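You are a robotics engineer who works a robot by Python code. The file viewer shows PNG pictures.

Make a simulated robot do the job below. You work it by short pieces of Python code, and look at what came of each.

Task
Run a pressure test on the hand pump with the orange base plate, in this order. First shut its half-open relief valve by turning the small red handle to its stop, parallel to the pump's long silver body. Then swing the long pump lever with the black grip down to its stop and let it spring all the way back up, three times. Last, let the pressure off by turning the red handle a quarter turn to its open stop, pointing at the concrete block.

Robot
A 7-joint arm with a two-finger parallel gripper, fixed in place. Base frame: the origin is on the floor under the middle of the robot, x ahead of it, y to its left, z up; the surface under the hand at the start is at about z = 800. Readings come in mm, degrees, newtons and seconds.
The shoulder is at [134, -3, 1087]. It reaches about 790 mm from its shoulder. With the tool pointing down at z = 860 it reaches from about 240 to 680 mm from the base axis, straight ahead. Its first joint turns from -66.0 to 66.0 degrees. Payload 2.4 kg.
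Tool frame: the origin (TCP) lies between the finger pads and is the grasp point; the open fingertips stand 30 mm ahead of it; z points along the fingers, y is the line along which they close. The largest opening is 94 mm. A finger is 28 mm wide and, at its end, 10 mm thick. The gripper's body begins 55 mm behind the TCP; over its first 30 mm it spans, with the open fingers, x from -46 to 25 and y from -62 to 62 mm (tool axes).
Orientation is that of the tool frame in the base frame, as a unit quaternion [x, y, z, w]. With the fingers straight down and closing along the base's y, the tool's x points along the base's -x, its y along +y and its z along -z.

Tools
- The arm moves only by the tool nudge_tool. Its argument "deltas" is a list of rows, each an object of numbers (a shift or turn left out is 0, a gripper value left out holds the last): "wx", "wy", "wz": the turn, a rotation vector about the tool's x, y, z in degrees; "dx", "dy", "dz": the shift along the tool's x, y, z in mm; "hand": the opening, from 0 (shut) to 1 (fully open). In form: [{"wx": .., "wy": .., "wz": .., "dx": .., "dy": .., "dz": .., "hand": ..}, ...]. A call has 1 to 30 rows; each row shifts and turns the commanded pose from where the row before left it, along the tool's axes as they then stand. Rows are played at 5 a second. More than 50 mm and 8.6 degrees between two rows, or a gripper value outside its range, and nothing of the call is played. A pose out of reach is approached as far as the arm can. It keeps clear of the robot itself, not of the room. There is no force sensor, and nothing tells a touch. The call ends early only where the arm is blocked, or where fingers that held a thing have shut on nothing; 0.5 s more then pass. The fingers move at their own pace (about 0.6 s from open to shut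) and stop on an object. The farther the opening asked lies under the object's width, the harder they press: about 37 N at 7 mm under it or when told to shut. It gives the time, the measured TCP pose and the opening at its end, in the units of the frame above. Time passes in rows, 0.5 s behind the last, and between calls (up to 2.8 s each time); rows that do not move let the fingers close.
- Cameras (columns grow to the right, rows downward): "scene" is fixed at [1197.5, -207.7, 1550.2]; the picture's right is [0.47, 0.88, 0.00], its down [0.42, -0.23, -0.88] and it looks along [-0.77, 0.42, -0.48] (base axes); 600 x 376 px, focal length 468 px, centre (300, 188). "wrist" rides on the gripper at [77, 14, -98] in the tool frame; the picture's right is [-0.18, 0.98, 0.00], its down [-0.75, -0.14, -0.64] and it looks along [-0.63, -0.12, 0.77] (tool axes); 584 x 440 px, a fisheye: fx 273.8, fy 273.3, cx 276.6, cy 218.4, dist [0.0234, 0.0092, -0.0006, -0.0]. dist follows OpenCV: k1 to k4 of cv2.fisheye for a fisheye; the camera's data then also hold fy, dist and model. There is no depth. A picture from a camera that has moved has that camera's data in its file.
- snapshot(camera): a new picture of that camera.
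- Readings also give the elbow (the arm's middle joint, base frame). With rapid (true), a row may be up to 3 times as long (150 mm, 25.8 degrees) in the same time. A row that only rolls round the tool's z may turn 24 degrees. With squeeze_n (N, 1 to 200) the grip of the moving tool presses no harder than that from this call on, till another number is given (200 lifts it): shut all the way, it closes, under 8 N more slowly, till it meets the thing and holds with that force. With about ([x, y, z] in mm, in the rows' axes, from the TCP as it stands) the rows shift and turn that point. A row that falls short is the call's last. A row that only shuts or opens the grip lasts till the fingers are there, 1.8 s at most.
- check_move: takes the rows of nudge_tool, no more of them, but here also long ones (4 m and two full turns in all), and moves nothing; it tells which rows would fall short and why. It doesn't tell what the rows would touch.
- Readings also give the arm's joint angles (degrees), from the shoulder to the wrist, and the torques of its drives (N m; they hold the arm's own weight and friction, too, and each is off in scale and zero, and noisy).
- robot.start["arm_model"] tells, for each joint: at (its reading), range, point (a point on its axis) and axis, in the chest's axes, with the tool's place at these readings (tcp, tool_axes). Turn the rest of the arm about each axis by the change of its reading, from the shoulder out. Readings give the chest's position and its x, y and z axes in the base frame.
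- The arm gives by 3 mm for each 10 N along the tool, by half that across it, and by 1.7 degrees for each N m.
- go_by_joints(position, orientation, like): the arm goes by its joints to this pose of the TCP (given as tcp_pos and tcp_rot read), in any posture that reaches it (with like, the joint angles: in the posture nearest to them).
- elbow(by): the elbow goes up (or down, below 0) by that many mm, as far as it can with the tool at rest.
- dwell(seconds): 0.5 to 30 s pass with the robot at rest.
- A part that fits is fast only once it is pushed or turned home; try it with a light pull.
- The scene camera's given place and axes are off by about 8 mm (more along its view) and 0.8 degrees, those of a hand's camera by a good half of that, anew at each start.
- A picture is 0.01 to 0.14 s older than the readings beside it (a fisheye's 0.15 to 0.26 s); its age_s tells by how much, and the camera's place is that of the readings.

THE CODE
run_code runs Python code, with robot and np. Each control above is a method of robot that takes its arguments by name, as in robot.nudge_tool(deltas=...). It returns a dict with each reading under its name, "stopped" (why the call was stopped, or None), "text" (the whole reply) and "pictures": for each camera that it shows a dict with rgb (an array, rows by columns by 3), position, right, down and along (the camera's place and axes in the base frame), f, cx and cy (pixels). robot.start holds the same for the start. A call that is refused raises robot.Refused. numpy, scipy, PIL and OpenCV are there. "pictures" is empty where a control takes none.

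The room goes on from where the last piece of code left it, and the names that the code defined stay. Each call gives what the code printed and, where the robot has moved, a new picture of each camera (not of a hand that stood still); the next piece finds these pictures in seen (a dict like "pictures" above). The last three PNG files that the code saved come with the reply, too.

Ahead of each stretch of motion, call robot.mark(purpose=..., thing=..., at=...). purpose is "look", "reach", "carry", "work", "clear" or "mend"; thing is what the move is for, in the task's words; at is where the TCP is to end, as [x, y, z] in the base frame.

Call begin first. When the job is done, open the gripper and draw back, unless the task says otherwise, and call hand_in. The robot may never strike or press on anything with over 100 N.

Request:
begin()

```text
The code runs in /workdir/runs/start0.
clock: 0.0
tcp_pos: [422.9, 48.9, 1315.6]
tcp_rot: [0.0, 1.0, -0.001, 0.0]
opening: 94.1
joint angles: [1.4, -11.7, 3.7, 69.2, 0.0, 107.1, 10.2]
joint torques: [-0.66, 0.09, -5.22, -4.1, 0.0, 0.0, 0.07]
elbow: [179.0, 4.7, 1407.5]
chest position: [0.4, 0.0, 1119.5]
chest axes: [[1.0, 0.0, 0.0], [0.0, 1.0, 0.0], [0.0, 0.0, 1.0]]
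at 0 s; pictures: scene, wrist
```

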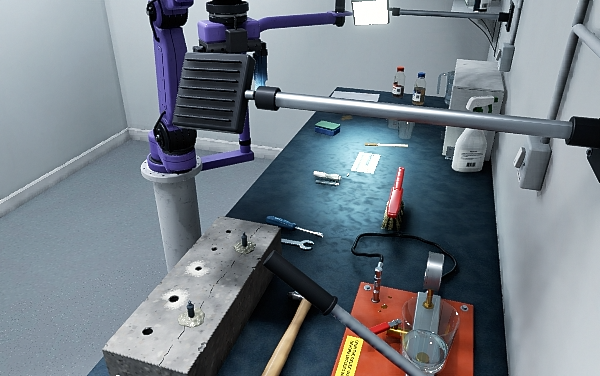

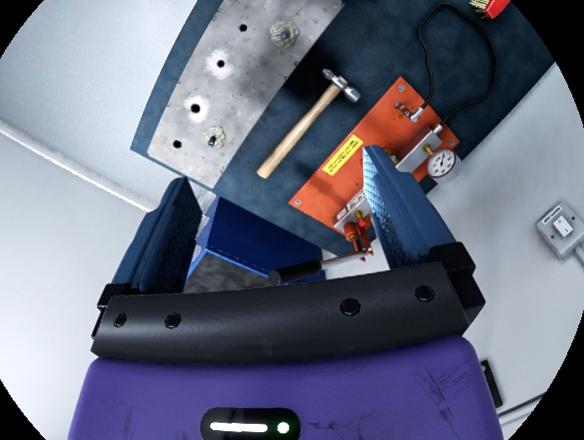

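```python
import numpy as np, cv2
from PIL import Image
st=robot.start
print(st.keys())
for k,v in st.items():
    if k not in('pictures',): print(k,v)
for c,p in st['pictures'].items():
    print(c,{k:v for k,v in p.items() if k!='rgb'})
    im=Image.fromarray(p['rgb'].astype(np.uint8)); im.resize((im.width*3,im.height*3),Image.LANCZOS).save(f'{c}0.png')
```

```text
dict_keys(['stopped', 'text', 'clock', 'tcp_pos', 'tcp_rot', 'opening', 'joint angles', 'joint torques', 'elbow', 'chest position', 'chest axes', 'pictures', 'arm_model'])
stopped None
text clock: 0.0
tcp_pos: [422.9, 48.9, 1315.6]
tcp_rot: [0.0, 1.0, -0.001, 0.0]
opening: 94.1
joint angles: [1.4, -11.7, 3.7, 69.2, 0.0, 107.1, 10.2]
joint torques: [-0.66, 0.09, -5.22, -4.1, 0.0, 0.0, 0.07]
elbow: [179.0, 4.7, 1407.5]
chest position: [0.4, 0.0, 1119.5]
chest axes: [[1.0, 0.0, 0.0], [0.0, 1.0, 0.0], [0.0, 0.0, 1.0]]
clock 0.0
tcp_pos [422.9, 48.9, 1315.6]
tcp_rot [0.0, 1.0, -0.001, 0.0]
opening 94.1
joint angles [1.4, -11.7, 3.7, 69.2, 0.0, 107.1, 10.2]
joint torques [-0.66, 0.09, -5.22, -4.1, 0.0, 0.0, 0.07]
elbow [179.0, 4.7, 1407.5]
chest position [0.4, 0.0, 1119.5]
chest axes [[1.0, 0.0, 0.0], [0.0, 1.0, 0.0], [0.0, 0.0, 1.0]]
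arm_model {'at': [1.44, -11.68, 3.7, 69.17, -0.01, 107.13, 10.22], 'range': [[-64.0, 64.0], [-129.0, 129.0], [-84.0, 118.0], [2.0, 147.0], [-164.0, 164.0], [-115.0, 115.0], [-172.0, 172.0]], 'point': [[0.0, 0.0, -113.0], [134.0, -3.4, -33.0], [134.0, -3.4, 0.0], [178.5, 4.7, 288.9], [251.7, 17.9, 339.5], [423.6, 48.9, 393.4], [423.6, 48.9, 330.4]], 'axis': [[0.0, 0.0, -1.0], [0.0, 0.0, -1.0], [-0.1777, 0.9841, 0.0], [-0.1777, 0.9841, 0.0], [0.9405, 0.1698, 0.2945], [-0.1776, 0.9841, -0.0001], [0.0, -0.0001, -1.0]], 'slides': [False, False, False, False, False, False, False], 'tcp': [423.6, 48.9, 195.4], 'tool_axes': [[-1.0, -0.0001, 0.0], [-0.0001, 1.0, -0.0001], [0.0, -0.0001, -1.0]]}
scene {'position': array([1197.5, -207.7, 1550.2]), 'right': array([0.4744, 0.8803, 0.    ]), 'down': array([ 0.425 , -0.229 , -0.8758]), 'along': array([-0.7709,  0.4154, -0.4827]), 'f': 468.0, 'cx': 300.0, 'cy': 188.0, 'age_s': 0.1}
wrist {'position': array([ 345.8,   62.9, 1413.9]), 'right': array([ 1.839e-01,  9.829e-01, -9.000e-04]), 'down': array([ 0.7538, -0.1405,  0.6419]), 'along': array([ 0.6308, -0.1187, -0.7668]), 'f': 273.8, 'cx': 276.6, 'cy': 218.4, 'fy': 273.3, 'dist': array([ 0.0234,  0.0092, -0.0006, -0.    ]), 'model': 'fisheye', 'age_s': 0.221}
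at 0 s; pictures: scene0.png, wrist0.png
```

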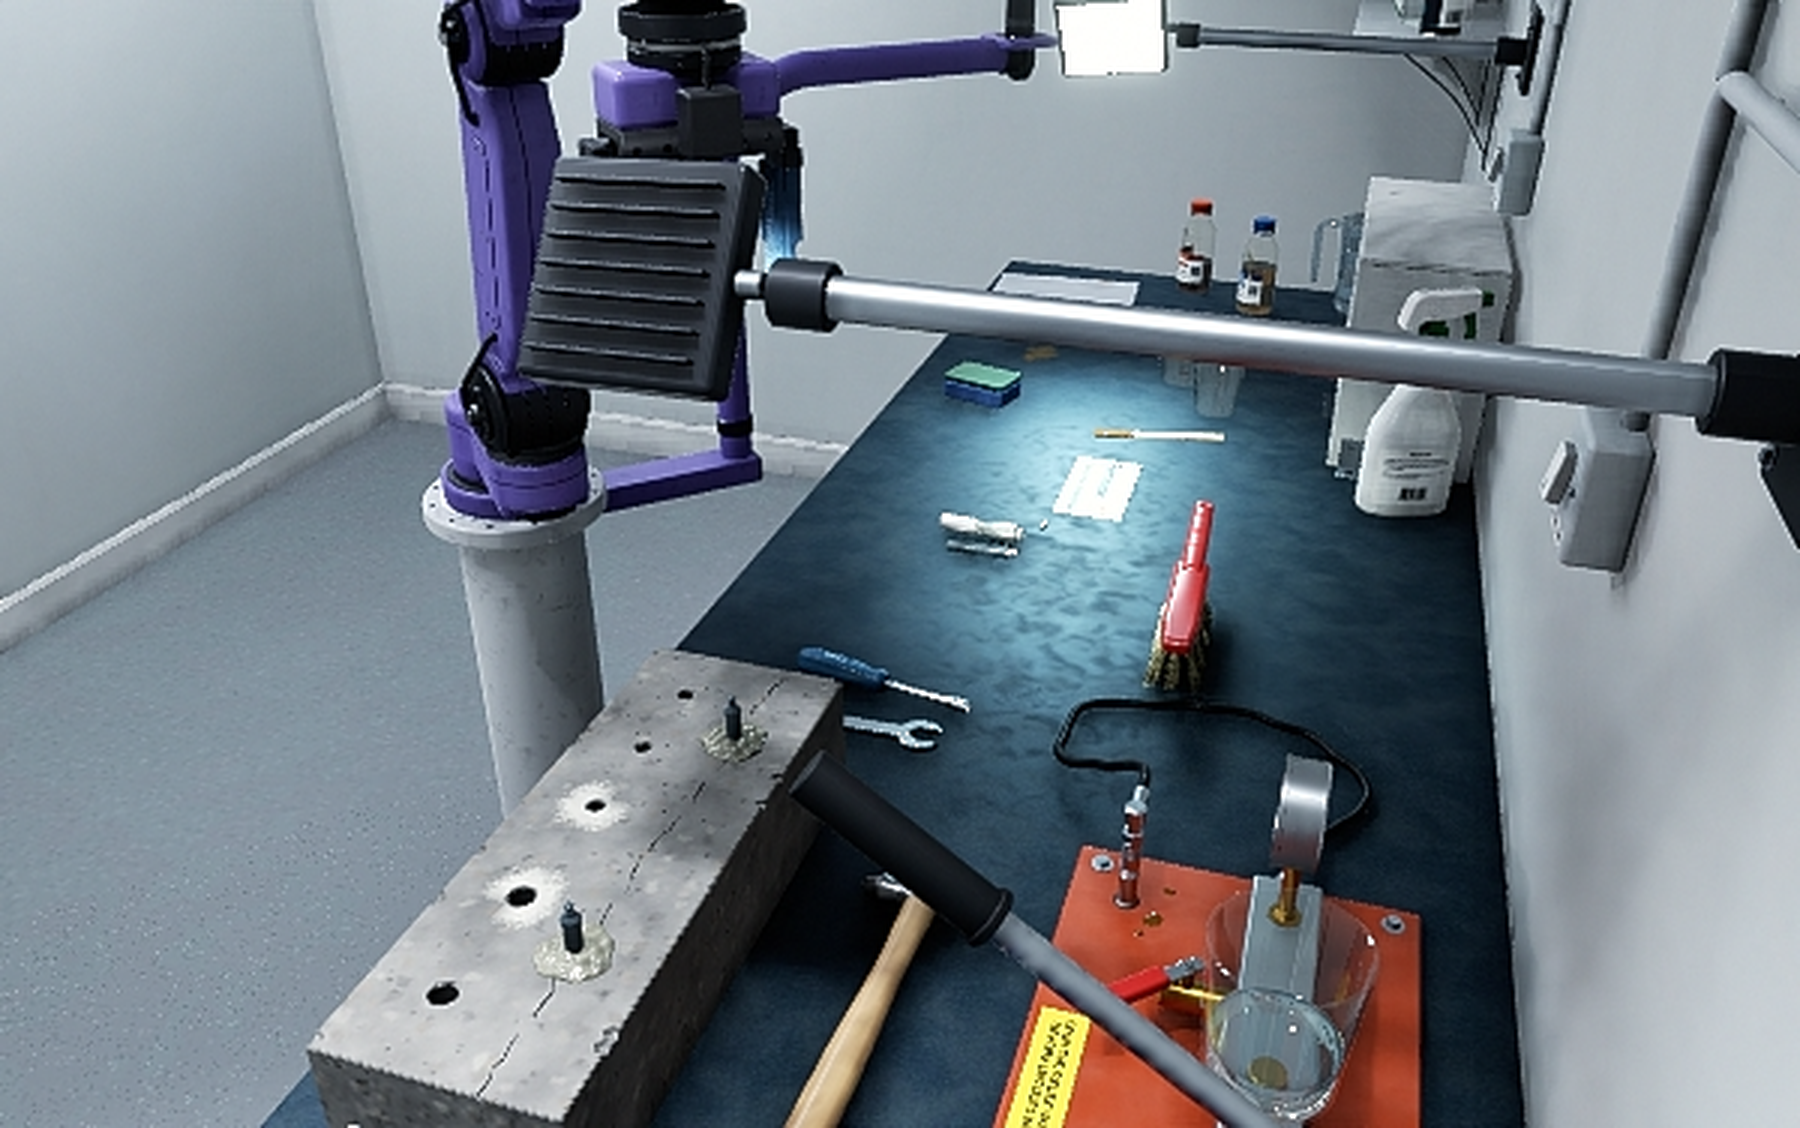

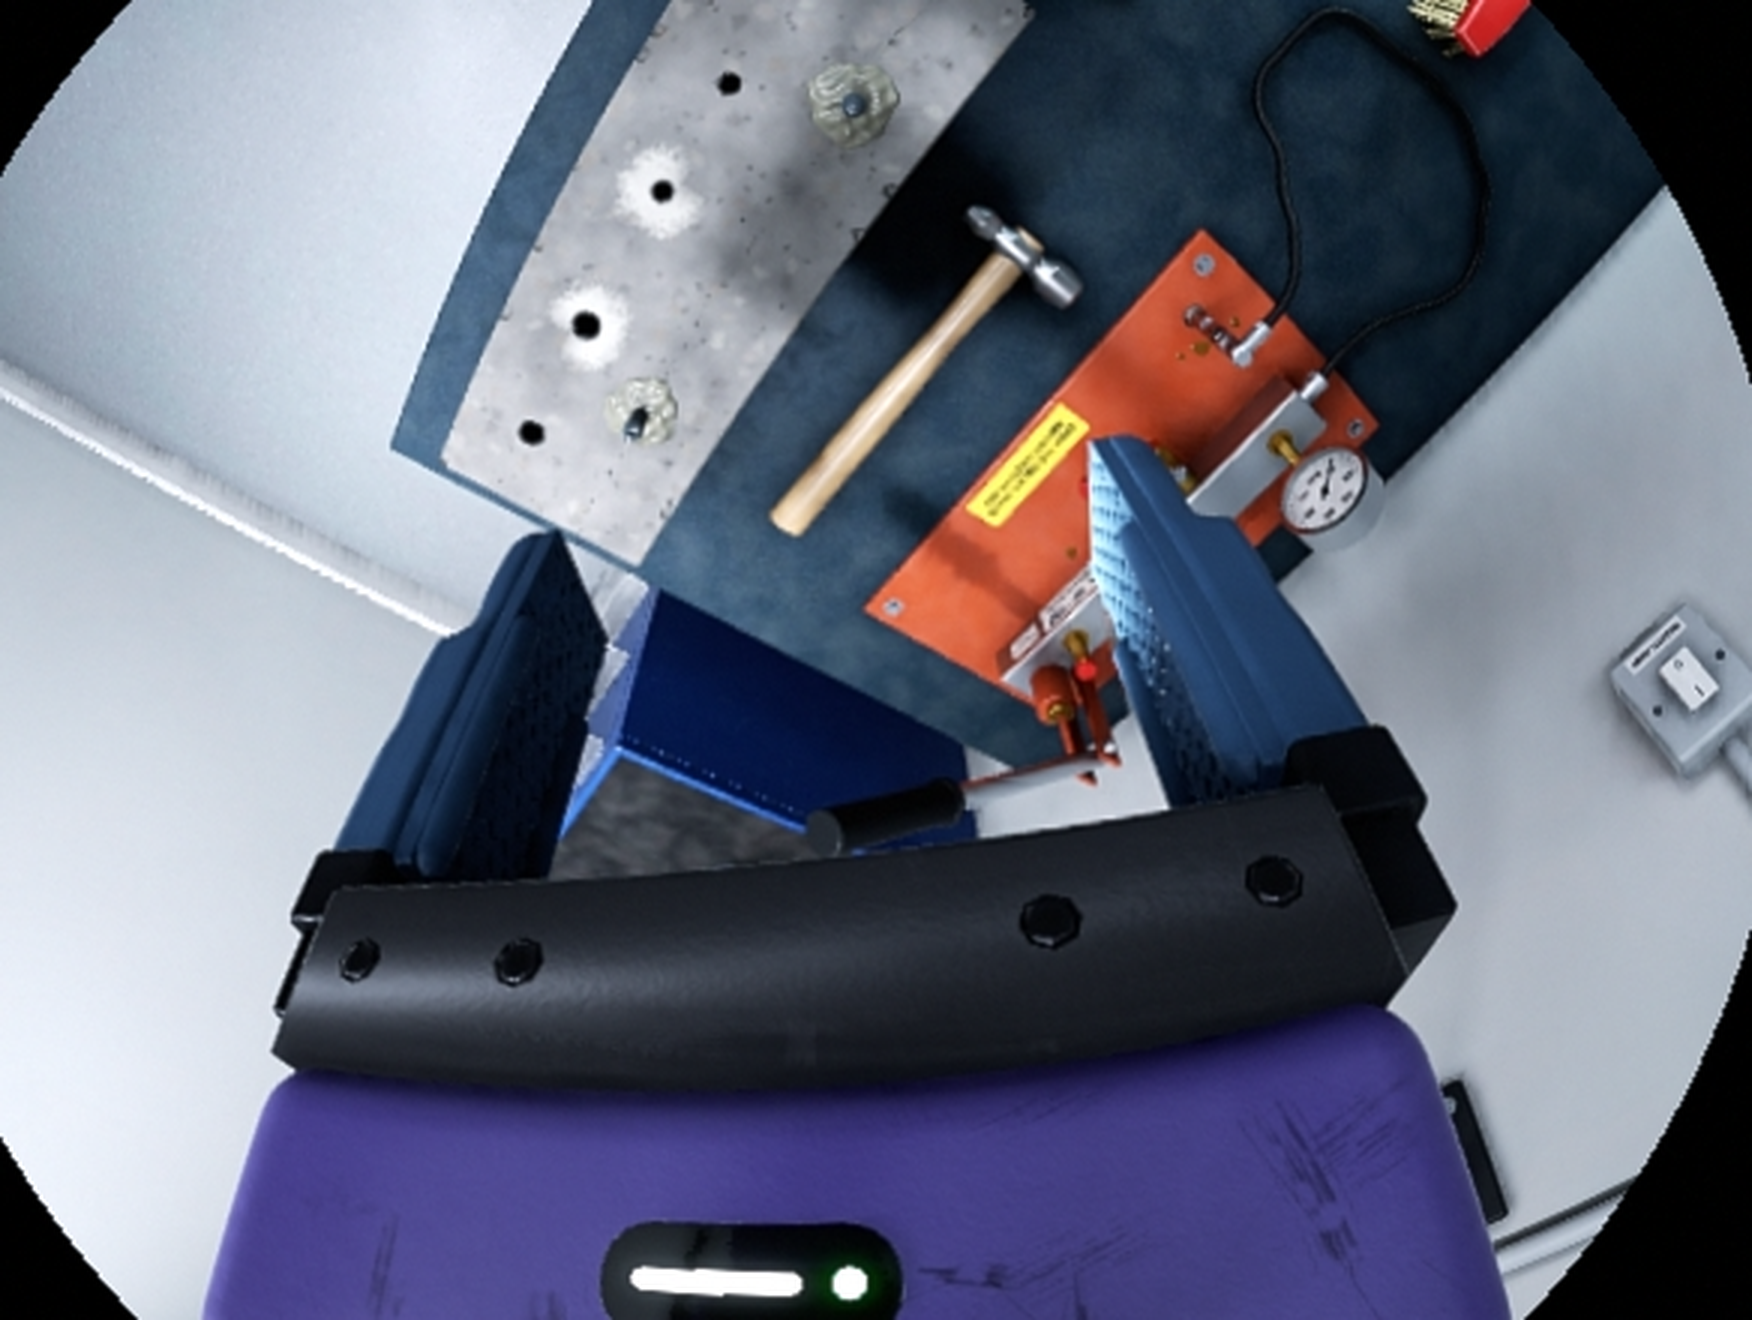

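```python
from scipy.spatial.transform import Rotation as Rot
np.set_printoptions(precision=1,suppress=True,linewidth=150)
def ray(p,u,v):
    if p.get('model')=='fisheye':
        x=(u-p['cx'])/p['f']; y=(v-p['cy'])/p['fy']; td=np.hypot(x,y); k=p['dist']; t=td
        for _ in range(20):
            t=td/(1+k[0]*t**2+k[1]*t**4+k[2]*t**6+k[3]*t**8)
        d=np.array([np.sin(t)*x/td,np.sin(t)*y/td,np.cos(t)])
    else:
        d=np.array([(u-p['cx'])/p['f'],(v-p['cy'])/p['f'],1]); d/=np.linalg.norm(d)
    D=d[0]*np.array(p['right'])+d[1]*np.array(p['down'])+d[2]*np.array(p['along'])
    return np.array(p['position'],float),D/np.linalg.norm(D)
def proj(p,X):
    r=np.array(X,float)-p['position']; c=np.array([r@p['right'],r@p['down'],r@p['along']])
    if p.get('model')=='fisheye':
        rr=np.hypot(c[0],c[1]); t=np.arctan2(rr,c[2]); k=p['dist']
        td=t*(1+k[0]*t**2+k[1]*t**4+k[2]*t**6+k[3]*t**8)
        return np.array([p['cx']+p['f']*td*c[0]/rr,p['cy']+p['fy']*td*c[1]/rr])
    return np.array([p['cx']+p['f']*c[0]/c[2],p['cy']+p['f']*c[1]/c[2]])
def tri(rays):
    A=np.zeros((3,3));b=np.zeros(3)
    for o,d in rays:
        M=np.eye(3)-np.outer(d,d);A+=M;b+=M@o
    X=np.linalg.solve(A,b)
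    return X,np.array([np.linalg.norm(np.cross(X-o,d)) for o,d in rays])
def onz(p,u,v,z):
    o,d=ray(p,u,v); return o+d*(z-o[2])/d[2]
def crop(p,box,s,name,grid=10,pts=None):
    x0,y0,x1,y1=box
    im=np.ascontiguousarray(p['rgb'][y0:y1,x0:x1].astype(np.uint8))
    im=cv2.resize(im,None,fx=s,fy=s,interpolation=cv2.INTER_CUBIC)
    for x in range((x0//grid+1)*grid,x1,grid):
        X=int((x-x0+.5)*s); cv2.line(im,(X,0),(X,8),(0,255,0),1); cv2.putText(im,str(x),(X-12,22),0,.4,(0,255,0),1)
    for y in range((y0//grid+1)*grid,y1,grid):
        Y=int((y-y0+.5)*s); cv2.line(im,(0,Y),(8,Y),(0,255,0),1); cv2.putText(im,str(y),(10,Y+4),0,.4,(0,255,0),1)
    if pts is not None:
        for X in pts:
            u,v=proj(p,X); cv2.circle(im,(int((u-x0+.5)*s),int((v-y0+.5)*s)),3,(255,0,255),-1)
    Image.fromarray(im).save(name)
S0=st['pictures']['scene'];W0=st['pictures']['wrist']
F={'cornerL':((1085,846),(1201,230)),'cornerR':((1420,914),(1379,424)),'bolt1':((1102,862),(1204,264)),'bolt2':((1394,923),(1356,428)),
'gaugebase':((1285,915),(1281,441)),'gripend':((808,775),(824,830)),'collar':((990,918),(955,797)),'h1':((443,993),(531,432)),'h2':((520,895),(586,325)),'h3':((595,805),(662,190)),'h4':((642,747),(729,84)),
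'pivot':((1185,968),(1180,472)),'handle end':((1105,992),(1082,487)),'gauge':((1300,812),(1335,497)),'tubetop':((1137,795),(1243,355)),'blockc':((308,1050),(440,460)),'blockc2':((843,680),(1035,12))}
for k,(a,b) in F.items():
    X,e=tri([ray(S0,a[0]/3-.33,a[1]/3-.33),ray(W0,b[0]/3-.33,b[1]/3-.33)]);print(k,X,e)
crop(S0,(330,240,490,376),8,'a.png');crop(W0,(260,130,480,300),6,'b.png')
```

```text
cornerL [490.7 330.8 802.7] [10.5 10.5]
cornerR [674.5 516.1 799.8] [6.5 6.5]
bolt1 [516.7 330.  806.8] [9.2 9.2]
bolt2 [674.7 488.  803.5] [6.5 6.5]
gaugebase [659.5 387.4 843.4] [6.9 6.9]
gripend [ 698.6    1.3 1136.7] [8.4 8.4]
collar [ 764.1   70.7 1069.5] [4. 4.]
h1 [ 523.  -166.3  920.7] [8.9 8.9]
h2 [ 461.7 -103.8  921.8] [9.4 9.4]
h3 [393.1 -33.8 920.6] [11.1 11.1]
h4 [342.   18.1 919.5] [11.7 11.7]
pivot [672.1 289.7 851.9] [3.9 3.9]
handle end [672.5 212.6 863. ] [12.7 12.7]
gauge [659.1 386.7 937. ] [5.6 5.6]
tubetop [558.  322.1 902.9] [11. 11.]
blockc [ 526.5 -243.6  917.4] [8.5 8.5]
blockc2 [326.6 193.9 911.3] [12.7 12.7]
at 0 s; pictures: a.png, b.png
```

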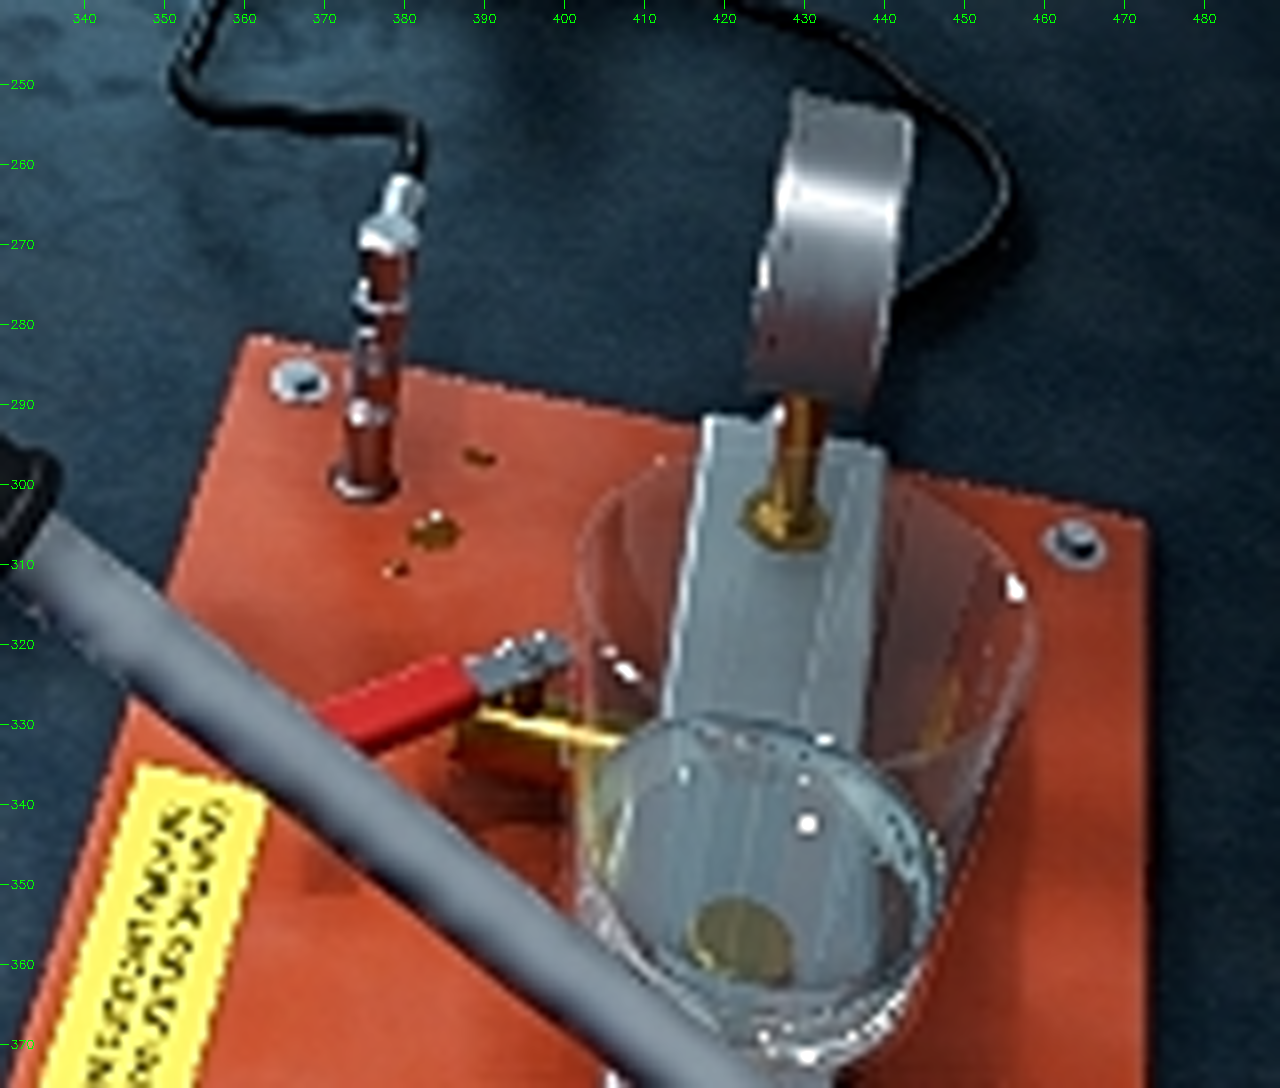

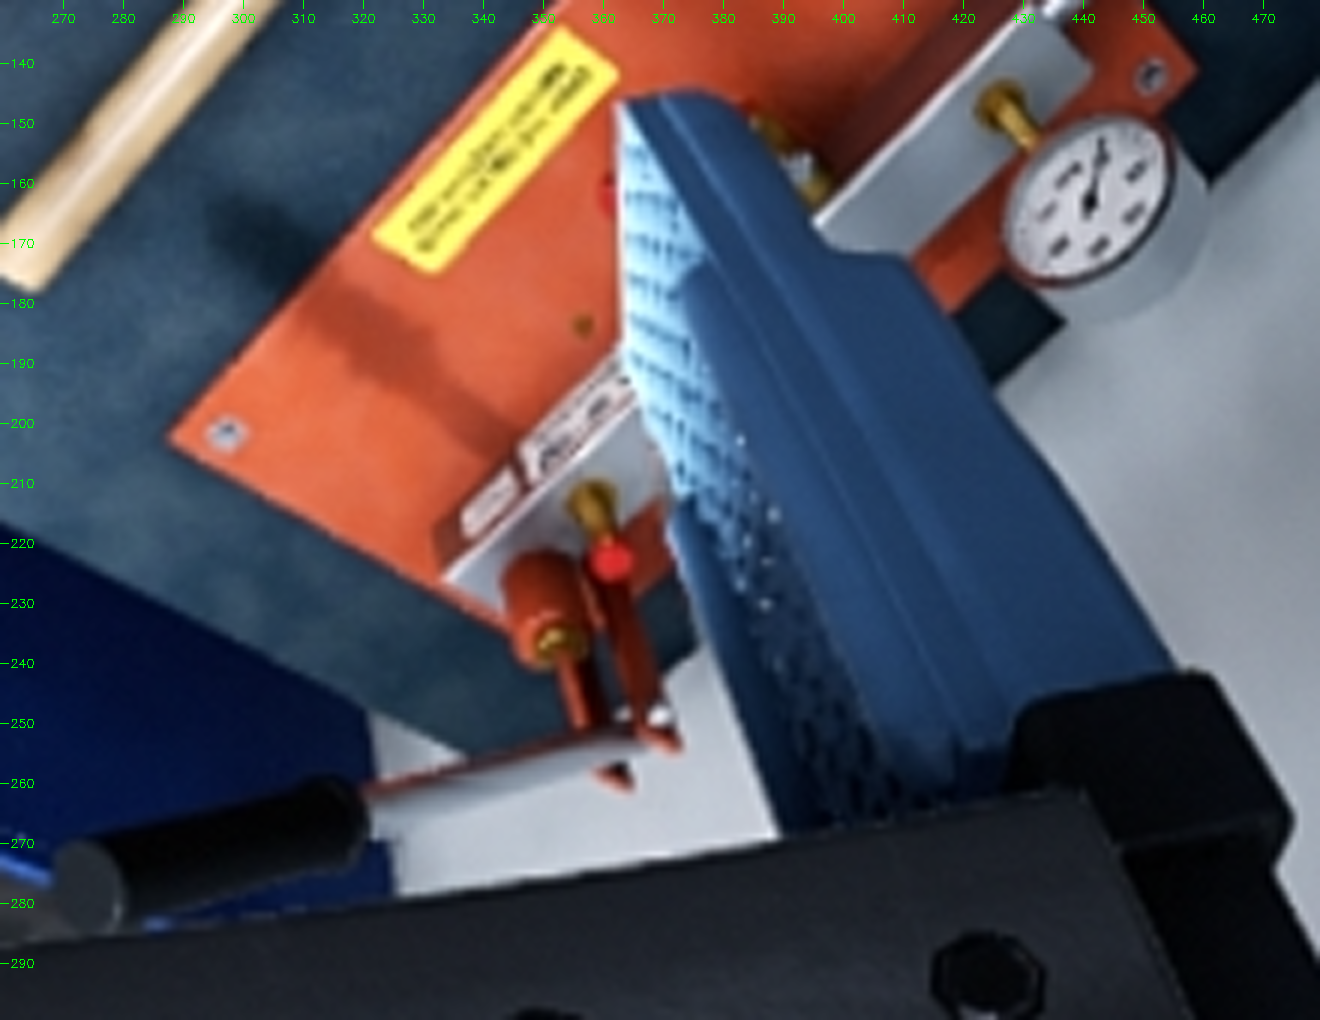

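```python
A=np.array([1,-1,0])/2**.5;N=np.array([1,1,0])/2**.5;Z=np.array([0,0,1.])
def an(X): return np.array([X@A,X@N,X[2]])
def fan(a,n,z): return a*A+n*N+z*Z
def onpl(p,u,v,nrm,c):
    o,d=ray(p,u,v); return o+d*(c-o@nrm)/(d@nrm)
for uv in [(1662,187),(1390,482),(1120,718)]: print('wall W',an(onz(W0,uv[0]/3,uv[1]/3,800)))
for uv in [(1524,1120),(1500,800),(1478,550)]: print('wall S',an(onz(S0,uv[0]/3,uv[1]/3,800)))
for uv in [(1201,230),(1379,424),(863,607)]: print('plate W',an(onz(W0,uv[0]/3-.33,uv[1]/3-.33,808)))
for uv in [(1085,846),(1420,914),(993,1128),(1419,1128)]: print('plate S',an(onz(S0,uv[0]/3-.33,uv[1]/3-.33,808)))
X,e=tri([ray(S0,1555/3,475/3),ray(W0,1688/3,678/3)]);print('switch',an(X),e)
for uv in [(1455,1082),(1500,1215)]: print('mount W',an(onpl(W0,uv[0]/3,uv[1]/3,N,900)))
for a in (400,450,500,550,600):
    print(a,[an(onpl(S0,u/3,v/3,A,a)) for u,v in [(1800,400),(750,283),(520,370),(555,160),(720,398)]])
print('tcp',an(np.array(st['tcp_pos'])))
print('pivot lever',an(onpl(W0,365,252,A,492)))
crop(S0,(120,0,400,200),5,'a.png',20)
print(robot.check_move.__doc__)
```

```text
wall W [-282.7  895.7  800. ]
wall W [142.2 898.8 800. ]
wall W [519.4 889.8 800. ]
wall S [285.3 907.2 800. ]
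wall S [-58.9 915.8 800. ]
wall S [-528.4  924.   800. ]
plate W [119.1 568.2 808. ]
plate W [116.5 826.7 808. ]
plate W [553.5 566.2 808. ]
plate S [109.4 589.2 808. ]
plate S [114.1 845.3 808. ]
plate S [395.3 581.5 808. ]
plate S [317.8 840.2 808. ]
switch [  81.7  869.7 1161. ] [0.4 0.4]
mount W [ 356.8  900.  1289.5]
mount W [ 357.9  900.  1386.5]
400 [array([ 400. ,  890.9, 1340.5]), array([ 400. ,  448.5, 1347.6]), array([ 400. ,  318.7, 1290. ]), array([ 400. ,  353.1, 1398.3]), array([ 400. ,  429.3, 1287.5])]
450 [array([ 450. ,  874.8, 1358.2]), array([ 450. ,  469.7, 1364.7]), array([ 450. ,  350.8, 1311.9]), array([ 450. ,  382.3, 1411.1]), array([ 450. ,  452.1, 1309.6])]
500 [array([ 500. ,  858.7, 1375.8]), array([ 500. ,  490.8, 1381.7]), array([ 500. ,  382.9, 1333.8]), array([ 500. ,  411.5, 1423.9]), array([ 500. ,  474.9, 1331.7])]
550 [array([ 550. ,  842.6, 1393.5]), array([ 550. ,  512. , 1398.8]), array([ 550. ,  415. , 1355.7]), array([ 550. ,  440.7, 1436.7]), array([ 550. ,  497.6, 1353.9])]
600 [array([ 600. ,  826.5, 1411.2]), array([ 600. ,  533.2, 1415.9]), array([ 600. ,  447.1, 1377.6]), array([ 600. ,  469.9, 1449.5]), array([ 600. ,  520.4, 1376. ])]
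tcp [ 264.5  333.6 1315.6]
pivot lever [492.  770.  939.1]
None
at 0 s; pictures: a.png
```

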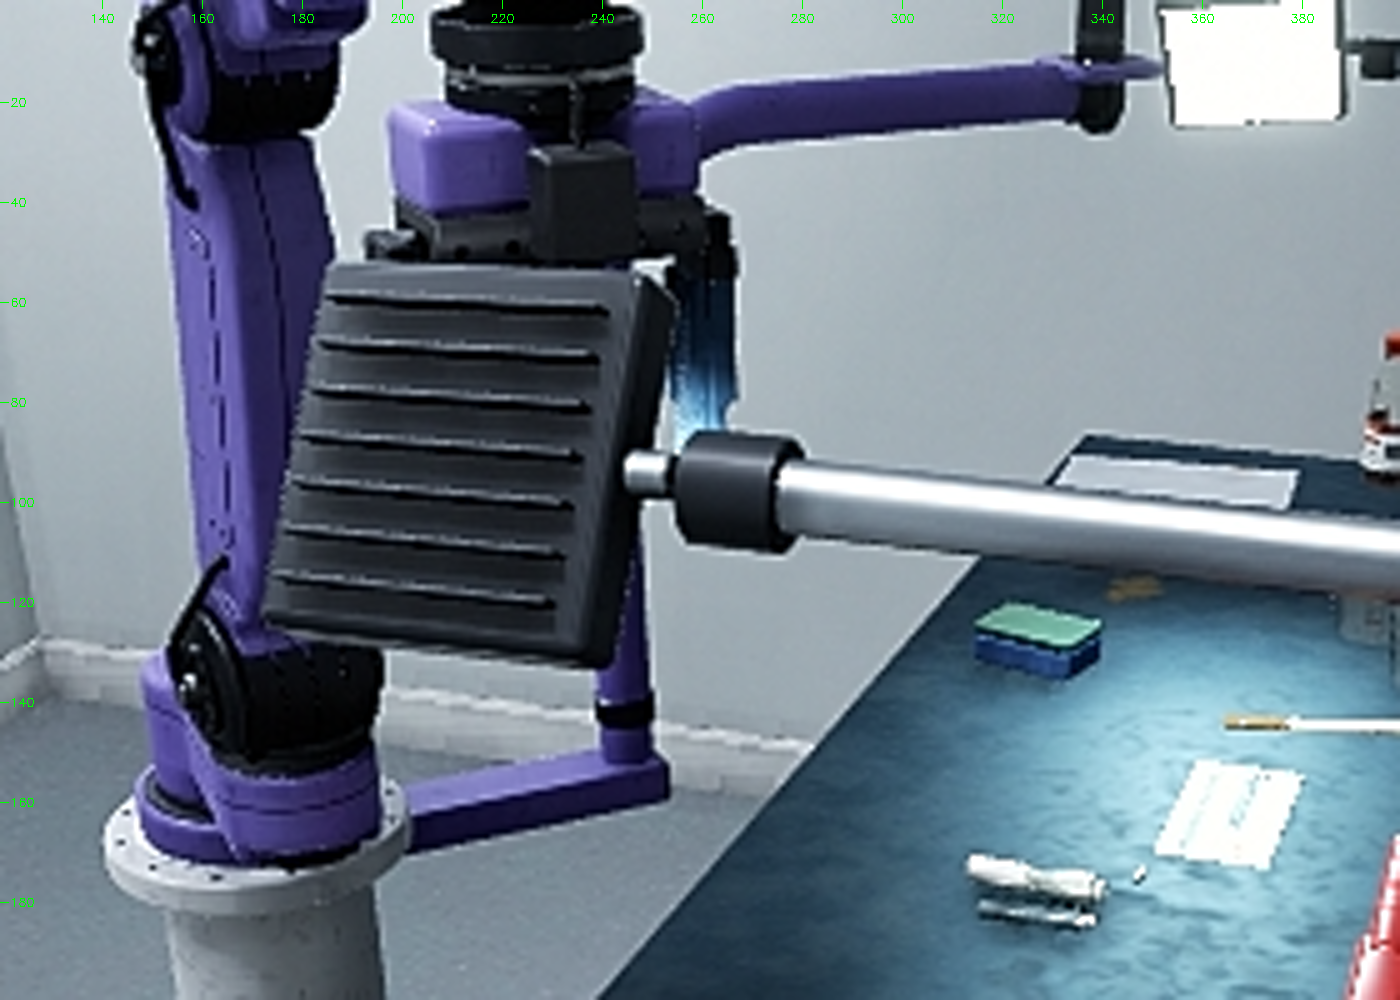

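```python
c0=onz(S0,422,357,843);print('cup base',an(c0))
for z in (843,870,900,930,960,990): print(z,proj(S0,[c0[0],c0[1],z]), np.linalg.norm(np.array([c0[0],c0[1],z])-S0['position']))
print('gauge base',an(onz(S0,428,305,843)))
print('body edges',an(onz(S0,418,292,843)),an(onz(S0,440,296,843)),an(onz(S0,412.5,328,843)),an(onz(S0,437.5,330,843)))
for z in (845,855,865): print('pivot',an(onz(S0,395.5,322,z)),'sleeve',an(onz(S0,387,324,z)),an(onz(S0,371,330,z)))
for z in (930,950): print('rim',[an(onz(S0,u,v,z)) for u,v in [(401.5,312),(459,320),(435,335.5),(420,295)]])
AM=st['arm_model'];CH=np.array(st['chest position'])
def fk(q):
    pts=np.array(AM['point'],float);ax=np.array(AM['axis'],float);tcp=np.array(AM['tcp'],float);R=np.array(AM['tool_axes'],float).T
    for i in range(7):
        r=Rot.from_rotvec(ax[i]/np.linalg.norm(ax[i])*np.radians(q[i]-AM['at'][i])).as_matrix();o=pts[i].copy()
        pts[i+1:]=(pts[i+1:]-o)@r.T+o;ax[i+1:]=ax[i+1:]@r.T;tcp=r@(tcp-o)+o;R=r@R
    return pts+CH,tcp+CH,R
def ori(head,tilt,roll=0):
    # head: azimuth of lean (deg), tilt from straight down, roll about tool z
    R0=np.diag([-1.,1,-1])
    return Rot.from_euler('z',head,degrees=True).as_matrix()@Rot.from_euler('y',-tilt,degrees=True).as_matrix()@R0@Rot.from_euler('z',roll,degrees=True).as_matrix()
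print(ori(45,25).round(2).tolist())
cmdP=np.array(st['tcp_pos'],float);cmdR=Rot.from_quat(st['tcp_rot']).as_matrix()
def rows_from(poses,P=None,R=None):
    P=cmdP if P is None else P;R=cmdR if R is None else R;rows=[]
    for ps in poses:
        p,r=ps[0],ps[1]
        d=R.T@(p-P);w=Rot.from_matrix(R.T@r).as_rotvec(degrees=True)
        row=dict(dx=d[0],dy=d[1],dz=d[2],wx=w[0],wy=w[1],wz=w[2]);row={k:float(v) for k,v in row.items()}
        if len(ps)>2 and ps[2] is not None: row['hand']=float(ps[2])
        rows.append(row);P,R=p,r
    return rows
for t in (10,15,20,25):
    r=ori(30,t);tip=fan(320,690,845)
    print(t,robot.check_move(deltas=rows_from([(tip-30*r[:,2],r)]))['text'])
```

```text
cup base [332.7 742.7 843. ]
843 [422. 357.] 968.9009982075595
870 [423.8 346.9] 949.373132297099
900 [425.9 335.2] 928.1149413341028
930 [428.1 323.2] 907.3507283997766
960 [430.3 310.7] 887.1151809813679
990 [432.6 297.8] 867.4452975995691
gauge base [185.6 745.5 843. ]
body edges [149.5 721.8 843. ] [148.9 769.3 843. ] [262.9 719.2 843. ] [253.9 768.  843. ]
pivot [258.1 684.3 845. ] sleeve [268.7 668.3 845. ] [294.4 639.6 845. ]
pivot [268.5 684.5 855. ] sleeve [279.  668.7 855. ] [304.3 640.4 855. ]
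pivot [279.  684.7 865. ] sleeve [289.3 669.2 865. ] [314.3 641.3 865. ]
rim [array([318.1, 693.9, 930. ]), array([308.7, 796.1, 930. ]), array([359.4, 756. , 930. ]), array([261. , 723.4, 930. ])]
rim [array([339.8, 694.1, 950. ]), array([330.8, 793. , 950. ]), array([379.9, 754.2, 950. ]), array([284.7, 722.7, 950. ])]
[[-0.64, -0.71, 0.3], [-0.64, 0.71, 0.3], [-0.42, 0.0, -0.91]]
10 would fall short: row 1 (row 1: the arm can't take that pose from this posture; short by 45.0 mm and 2.0 degrees; no clear posture reaches the last pose from here; it does with the tool turned by [8.0, -13.0, 0.0] degrees about the base axes)
15 would fall short: row 1 (row 1: the arm can't take that pose from this posture; short by 15.0 mm and 1.0 degrees; no clear posture reaches the last pose from here; it does with the tool turned by [14.0, -4.0, 3.0] degrees about the base axes)
20 every row is in reach
25 every row is in reach
at 0 s; pictures: scene, wrist
```

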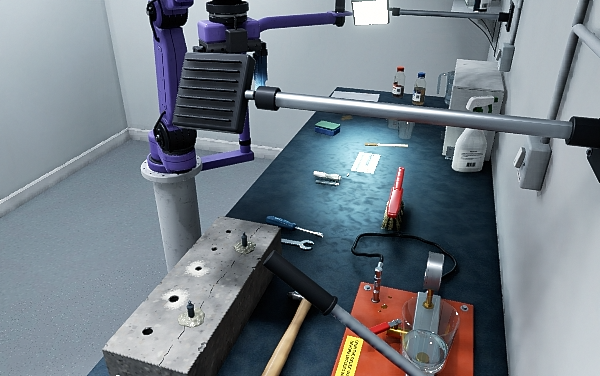

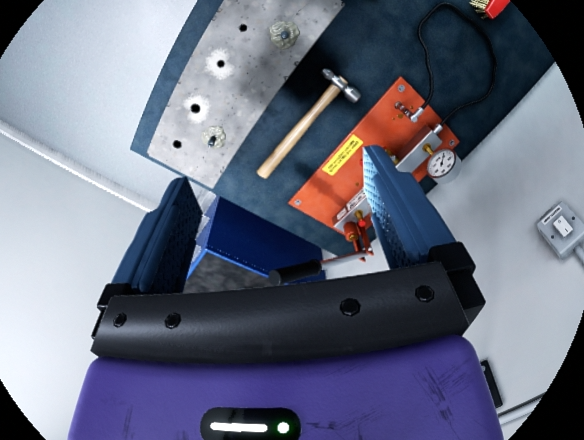

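```python
from scipy.interpolate import CubicSpline
from scipy.spatial.transform import RotationSpline,Slerp
cmdH=1.0;LOG=[];PICS=[]
def path(wps,step=30,astep=5,hand=None,ease=True,nmin=2):
    Ps=np.array([cmdP]+[w[0] for w in wps]);Rs=Rot.from_matrix([cmdR]+[w[1] for w in wps])
    seg=[max(np.linalg.norm(Ps[i+1]-Ps[i])/step,np.degrees((Rs[i].inv()*Rs[i+1]).magnitude())/astep,1e-3) for i in range(len(wps))]
    t=np.r_[0,np.cumsum(seg)];T=t[-1]
    cs=CubicSpline(t,Ps,bc_type='natural');sl=Slerp(t,Rs)
    n=max(nmin,int(np.ceil(T))+(2 if ease else 0));v=np.ones(n)
    if ease and n>=5: v[0]=v[-1]=.35;v[1]=v[-2]=.75
    s=np.clip(np.cumsum(v)/v.sum()*T,0,T)
    return [(cs(x),sl(x).as_matrix(),None if hand is None else cmdH+(hand-cmdH)*min(1,1.3*(i+1)/n)) for i,x in enumerate(s)]
def go(poses,**kw):
    global cmdP,cmdR,cmdH,last
    rows=rows_from(poses)
    c=robot.check_move(deltas=rows)['text']
    if 'every row is in reach' not in c:
        print('NOT MOVED',c);return None
    r=robot.nudge_tool(deltas=rows,**kw);last=r
    cmdP,cmdR=np.array(poses[-1][0]),poses[-1][1]
    for p in poses:
        if len(p)>2 and p[2] is not None: cmdH=p[2]
    P=np.array(r['tcp_pos']);R=Rot.from_quat(r['tcp_rot']).as_matrix()
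    print('t',r['clock'],'stopped',r['stopped'],'an',an(P),'err(an)',an(P-cmdP),'rot err',Rot.from_matrix(cmdR.T@R).as_rotvec(degrees=True),'open',r['opening'])
    print('  q',r['joint angles'],'tau',r['joint torques'],'elbow an',an(np.array(r['elbow'])))
    LOG.append(r);return r
p1=fan(255,440,1130)
robot.mark(purpose='reach',thing='red relief valve handle',at=p1.round().tolist())
r=go(path([(fan(240,365,1235),ori(15,8)),(p1,ori(33,22))],hand=0.4))
print(r['pictures'].keys())
W1=r['pictures'].get('wrist') or robot.snapshot(camera='wrist')['pictures']['wrist']
crop(W1,(0,0,584,330),3,'a.png',20)
```

```text
t 2.4 stopped None an [ 255.2  440.9 1128.1] err(an) [ 0.2  0.9 -1.9] rot err [ 0.1 -0.   0.4] open 37.7
  q [4.1, -22.9, 6.5, 109.5, 7.8, 42.9, -18.7] tau [-1.01, 0.21, -6.54, -4.62, 0.07, -0.41, 0.11] elbow an [ 128.3  140.  1408.3]
dict_keys([])
at 2 s; pictures: scene, wrist, a.png
```

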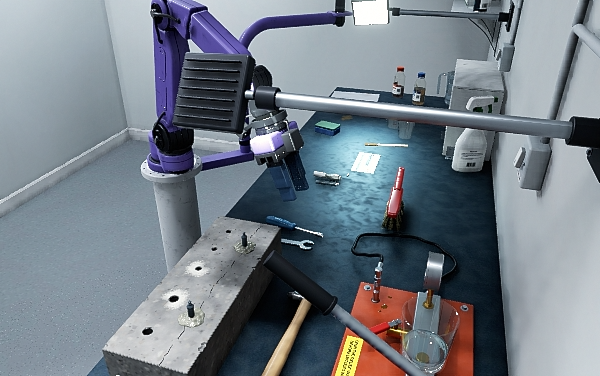

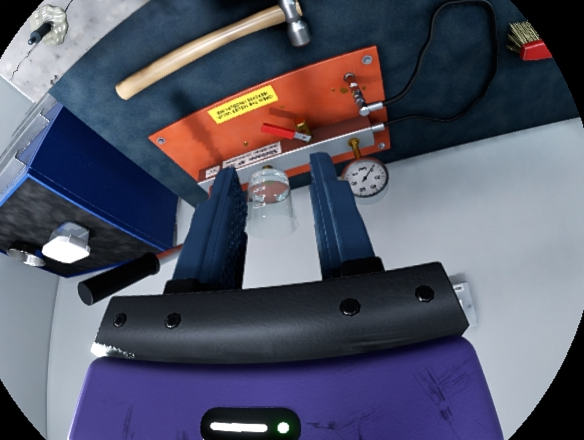

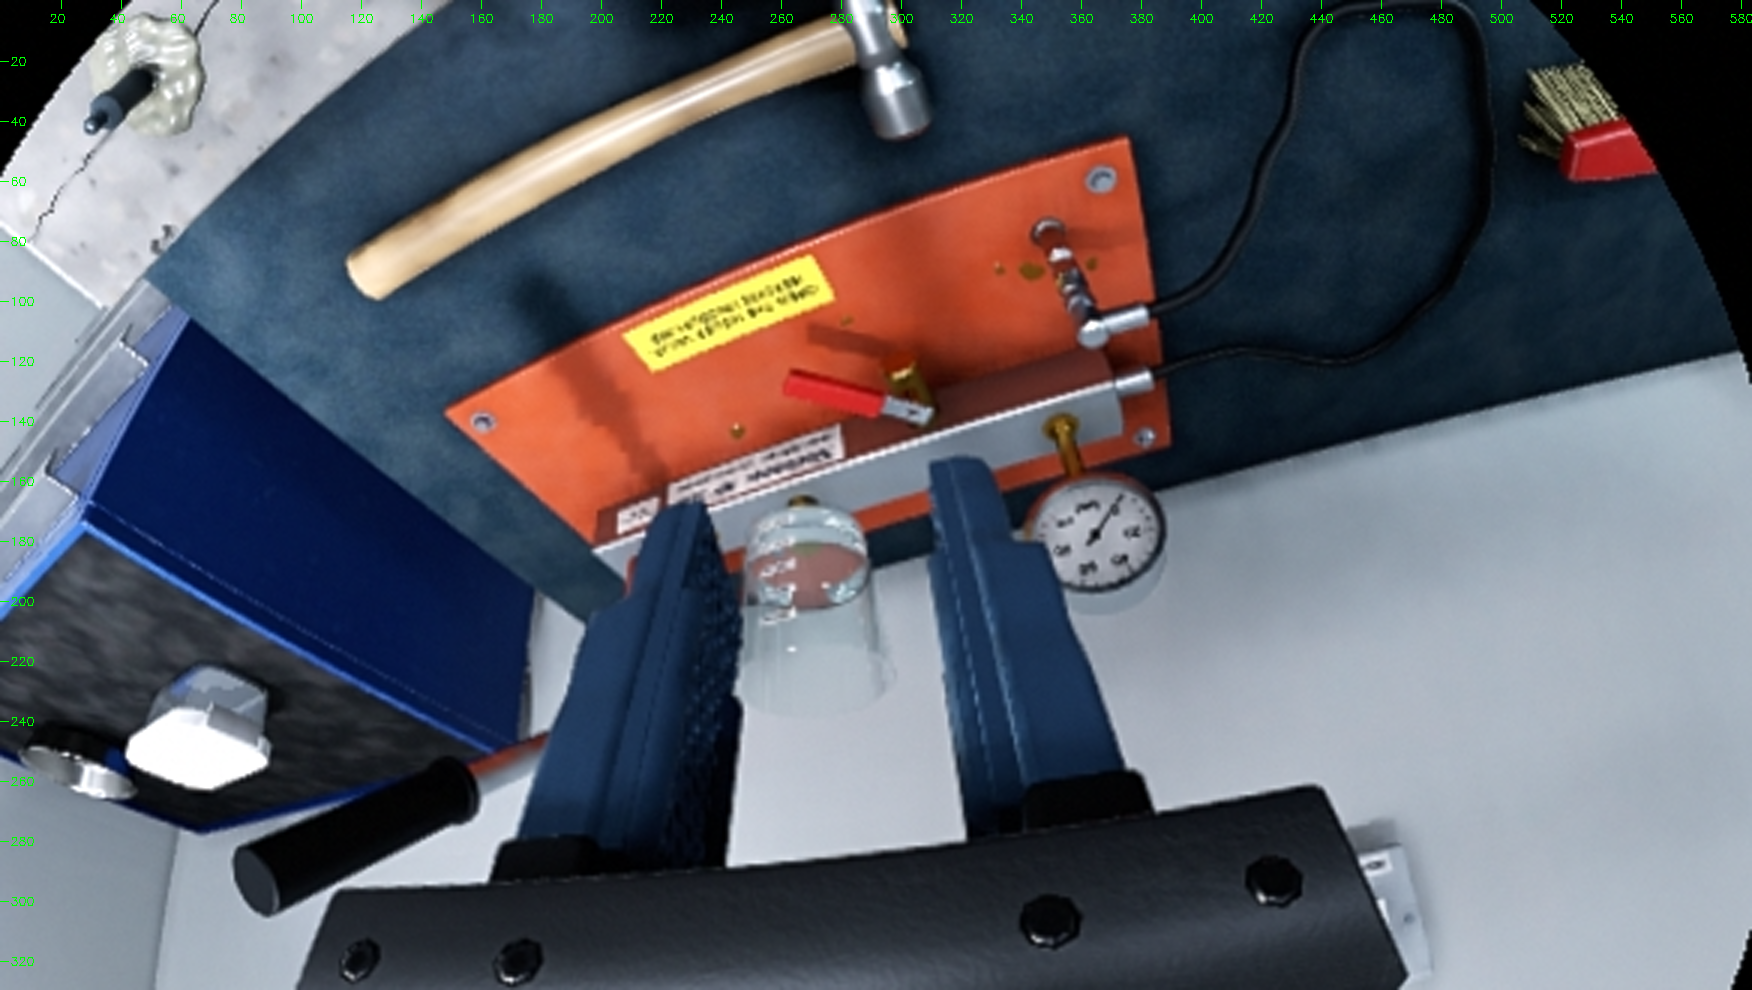

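```python
S1=seen['scene']
crop(W1,(230,90,400,250),7,'a.png');crop(W1,(60,220,200,320),8,'b.png');crop(S1,(240,100,340,220),9,'c.png')
for k,a,b in [('cornerL',(400,76.3),(375.7,45)),('cornerR',(459.3,141),(390,148)),('cornerN',(287.3,202),(147.5,137)),('bolt1',(401,87.7),(366.5,59.5)),('bolt2',(451.7,142.3),(381,145.3)),('bolt3',(297,202),(160.5,140.3)),('gripend',(274.3,276.5),(85,293)),('collar',(318,265.3),(151,263)),('gaugebase',(426.7,146.7),(353,142.3)),('pivot',(393,157),(304,137)),('hend',(360,162),(262,127))]:
    X,e=tri([ray(W0,*a),ray(W1,*b)]);print(k,an(X),e)
```

```text
cornerL [119.6 571.6 802.9] [1.7 1.7]
cornerR [118.3 825.5 809.9] [1.6 1.6]
cornerN [541.3 560.1 826.9] [2.9 2.9]
bolt1 [138.7 591.1 806.8] [2.4 2.4]
bolt2 [137.3 811.8 807.2] [1.8 1.8]
bolt3 [527.8 582.3 824.7] [2.7 2.7]
gripend [ 499.5  491.5 1132.9] [1.9 1.9]
collar [ 490.8  583.3 1070.8] [1.7 1.7]
gaugebase [197.8 725.1 853.6] [2.3 2.3]
pivot [274.3 667.8 862.8] [3.8 3.8]
hend [327.  603.6 877.4] [0.1 0.1]
at 2 s; pictures: a.png, b.png, c.png
```

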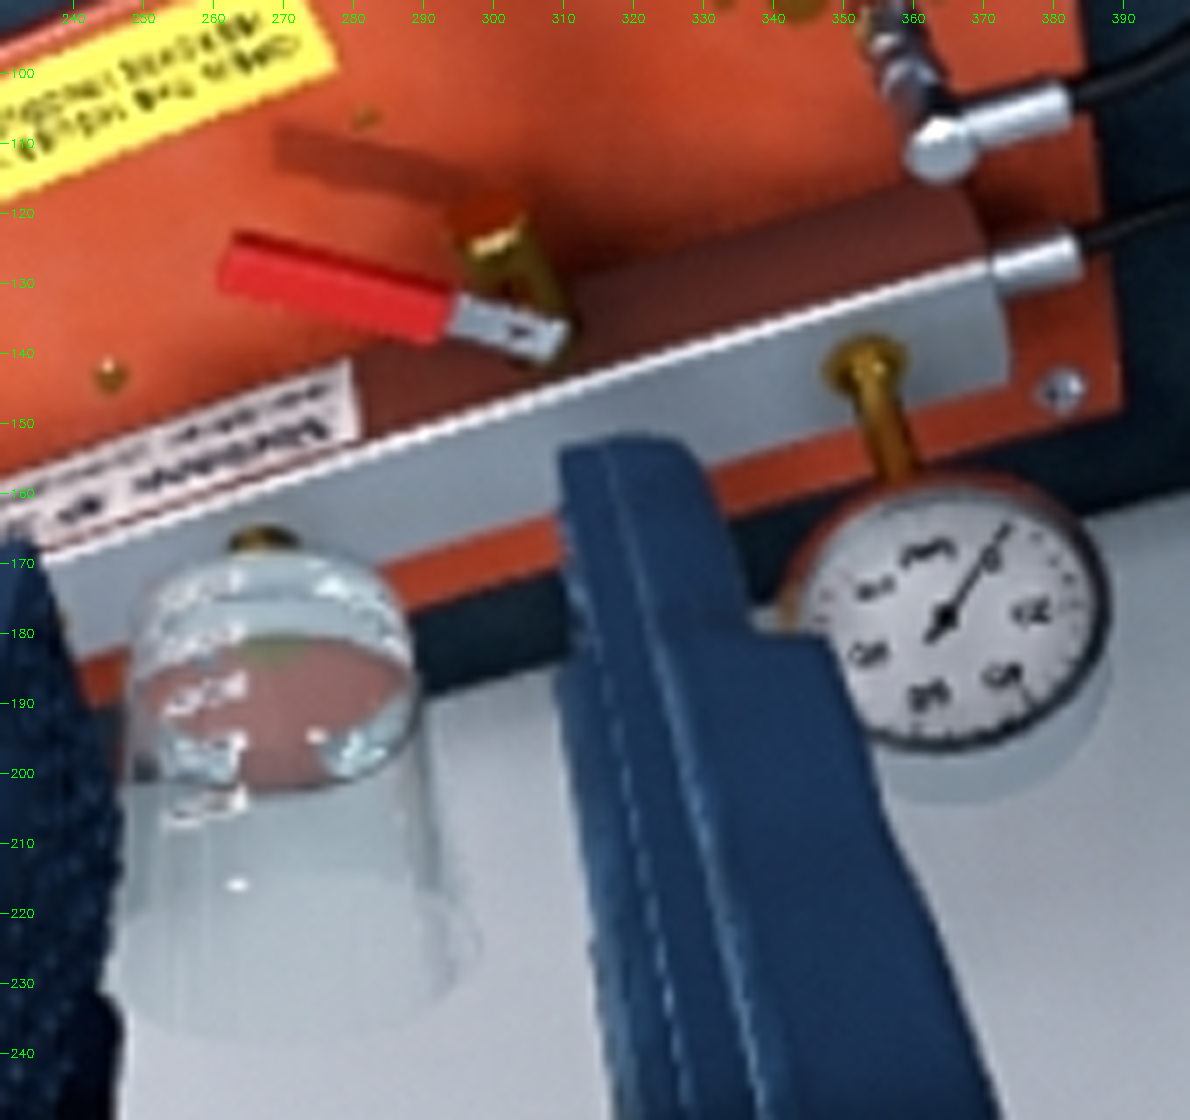

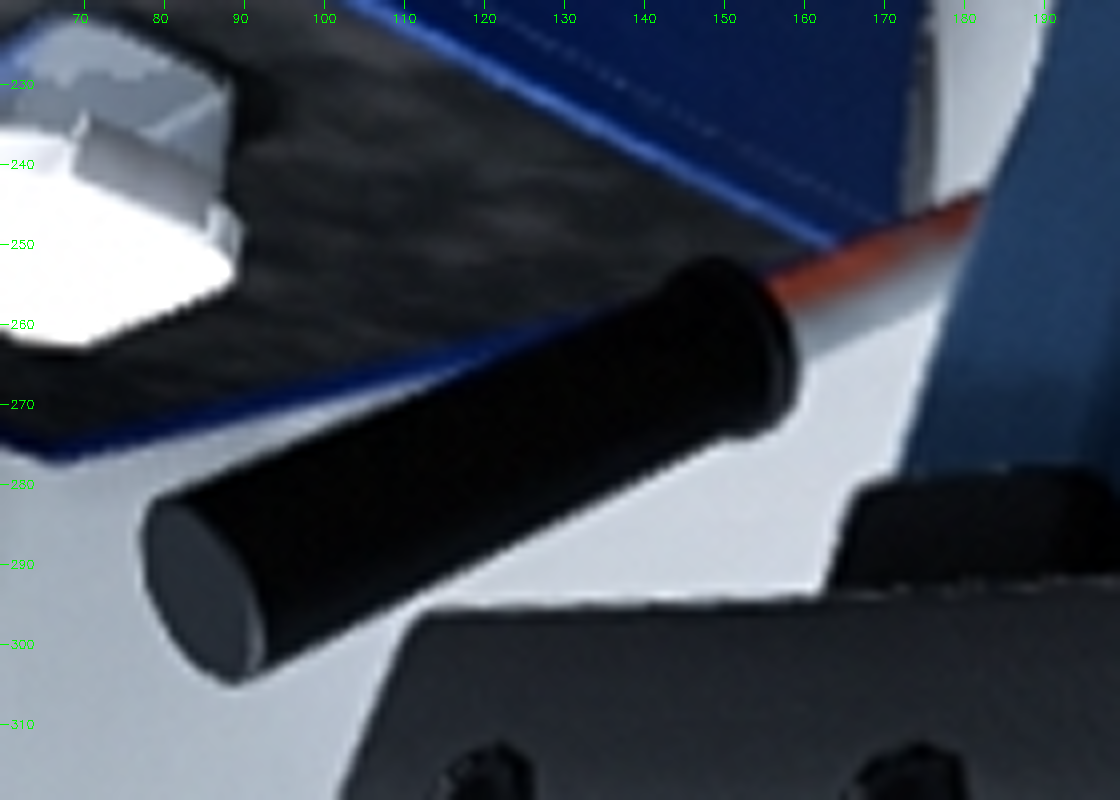

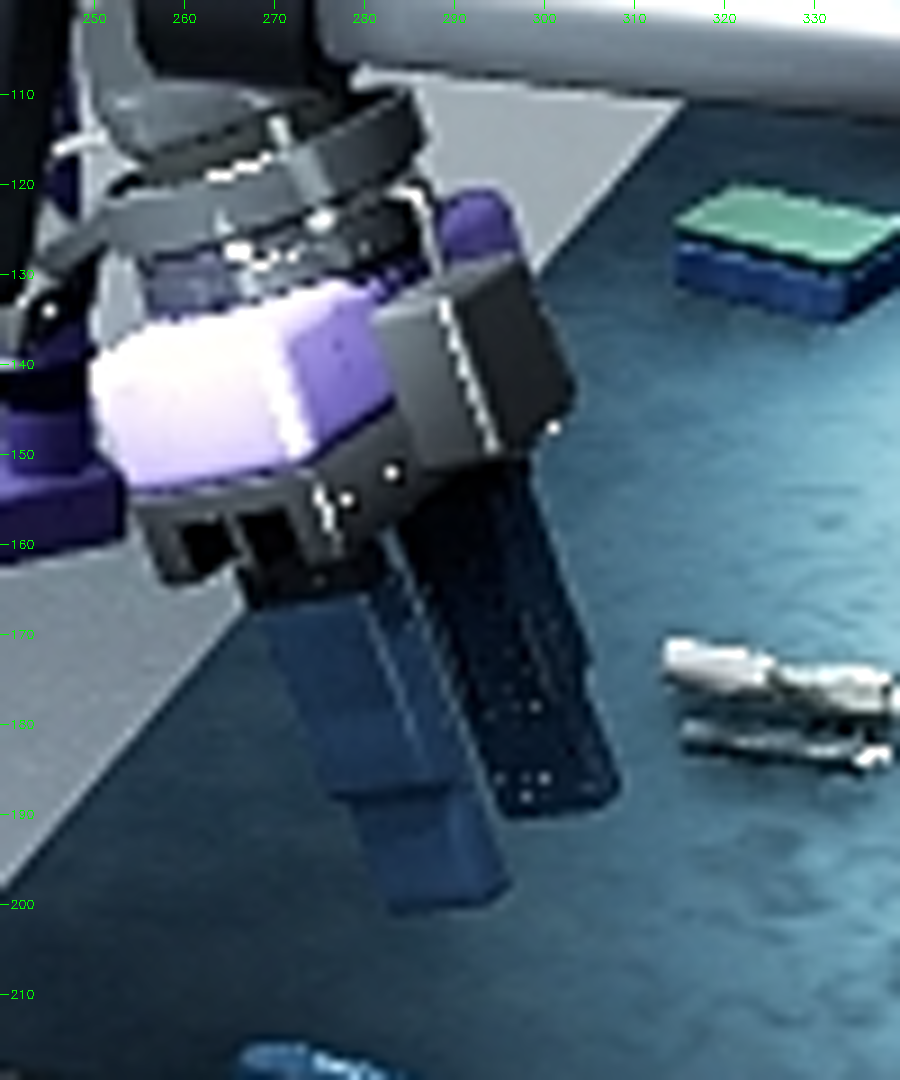

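```python
p2=fan(280,585,965)
robot.mark(purpose='reach',thing='red relief valve handle',at=p2.round().tolist())
r=go(path([(p2,ori(45,24))],hand=0.0))
W2=robot.snapshot(camera='wrist')['pictures']['wrist'];S2=robot.snapshot(camera='scene')['pictures']['scene']
crop(W2,(0,0,584,400),3,'a.png',20);crop(W2,(200,70,360,200),8,'b.png');crop(S2,(300,170,420,320),8,'c.png')
```

```text
t 4.8 stopped None an [279.  585.6 964.7] err(an) [-1.   0.6 -0.3] rot err [-0.1  0.1  0.2] open 0.0
  q [2.4, -23.8, 46.7, 83.6, 19.9, 29.1, -39.2] tau [-0.95, -0.21, -10.29, -4.19, 0.13, -0.44, 0.07] elbow an [ 192.8  301.4 1302. ]
at 5 s; pictures: scene, wrist, a.png, b.png, c.png
```

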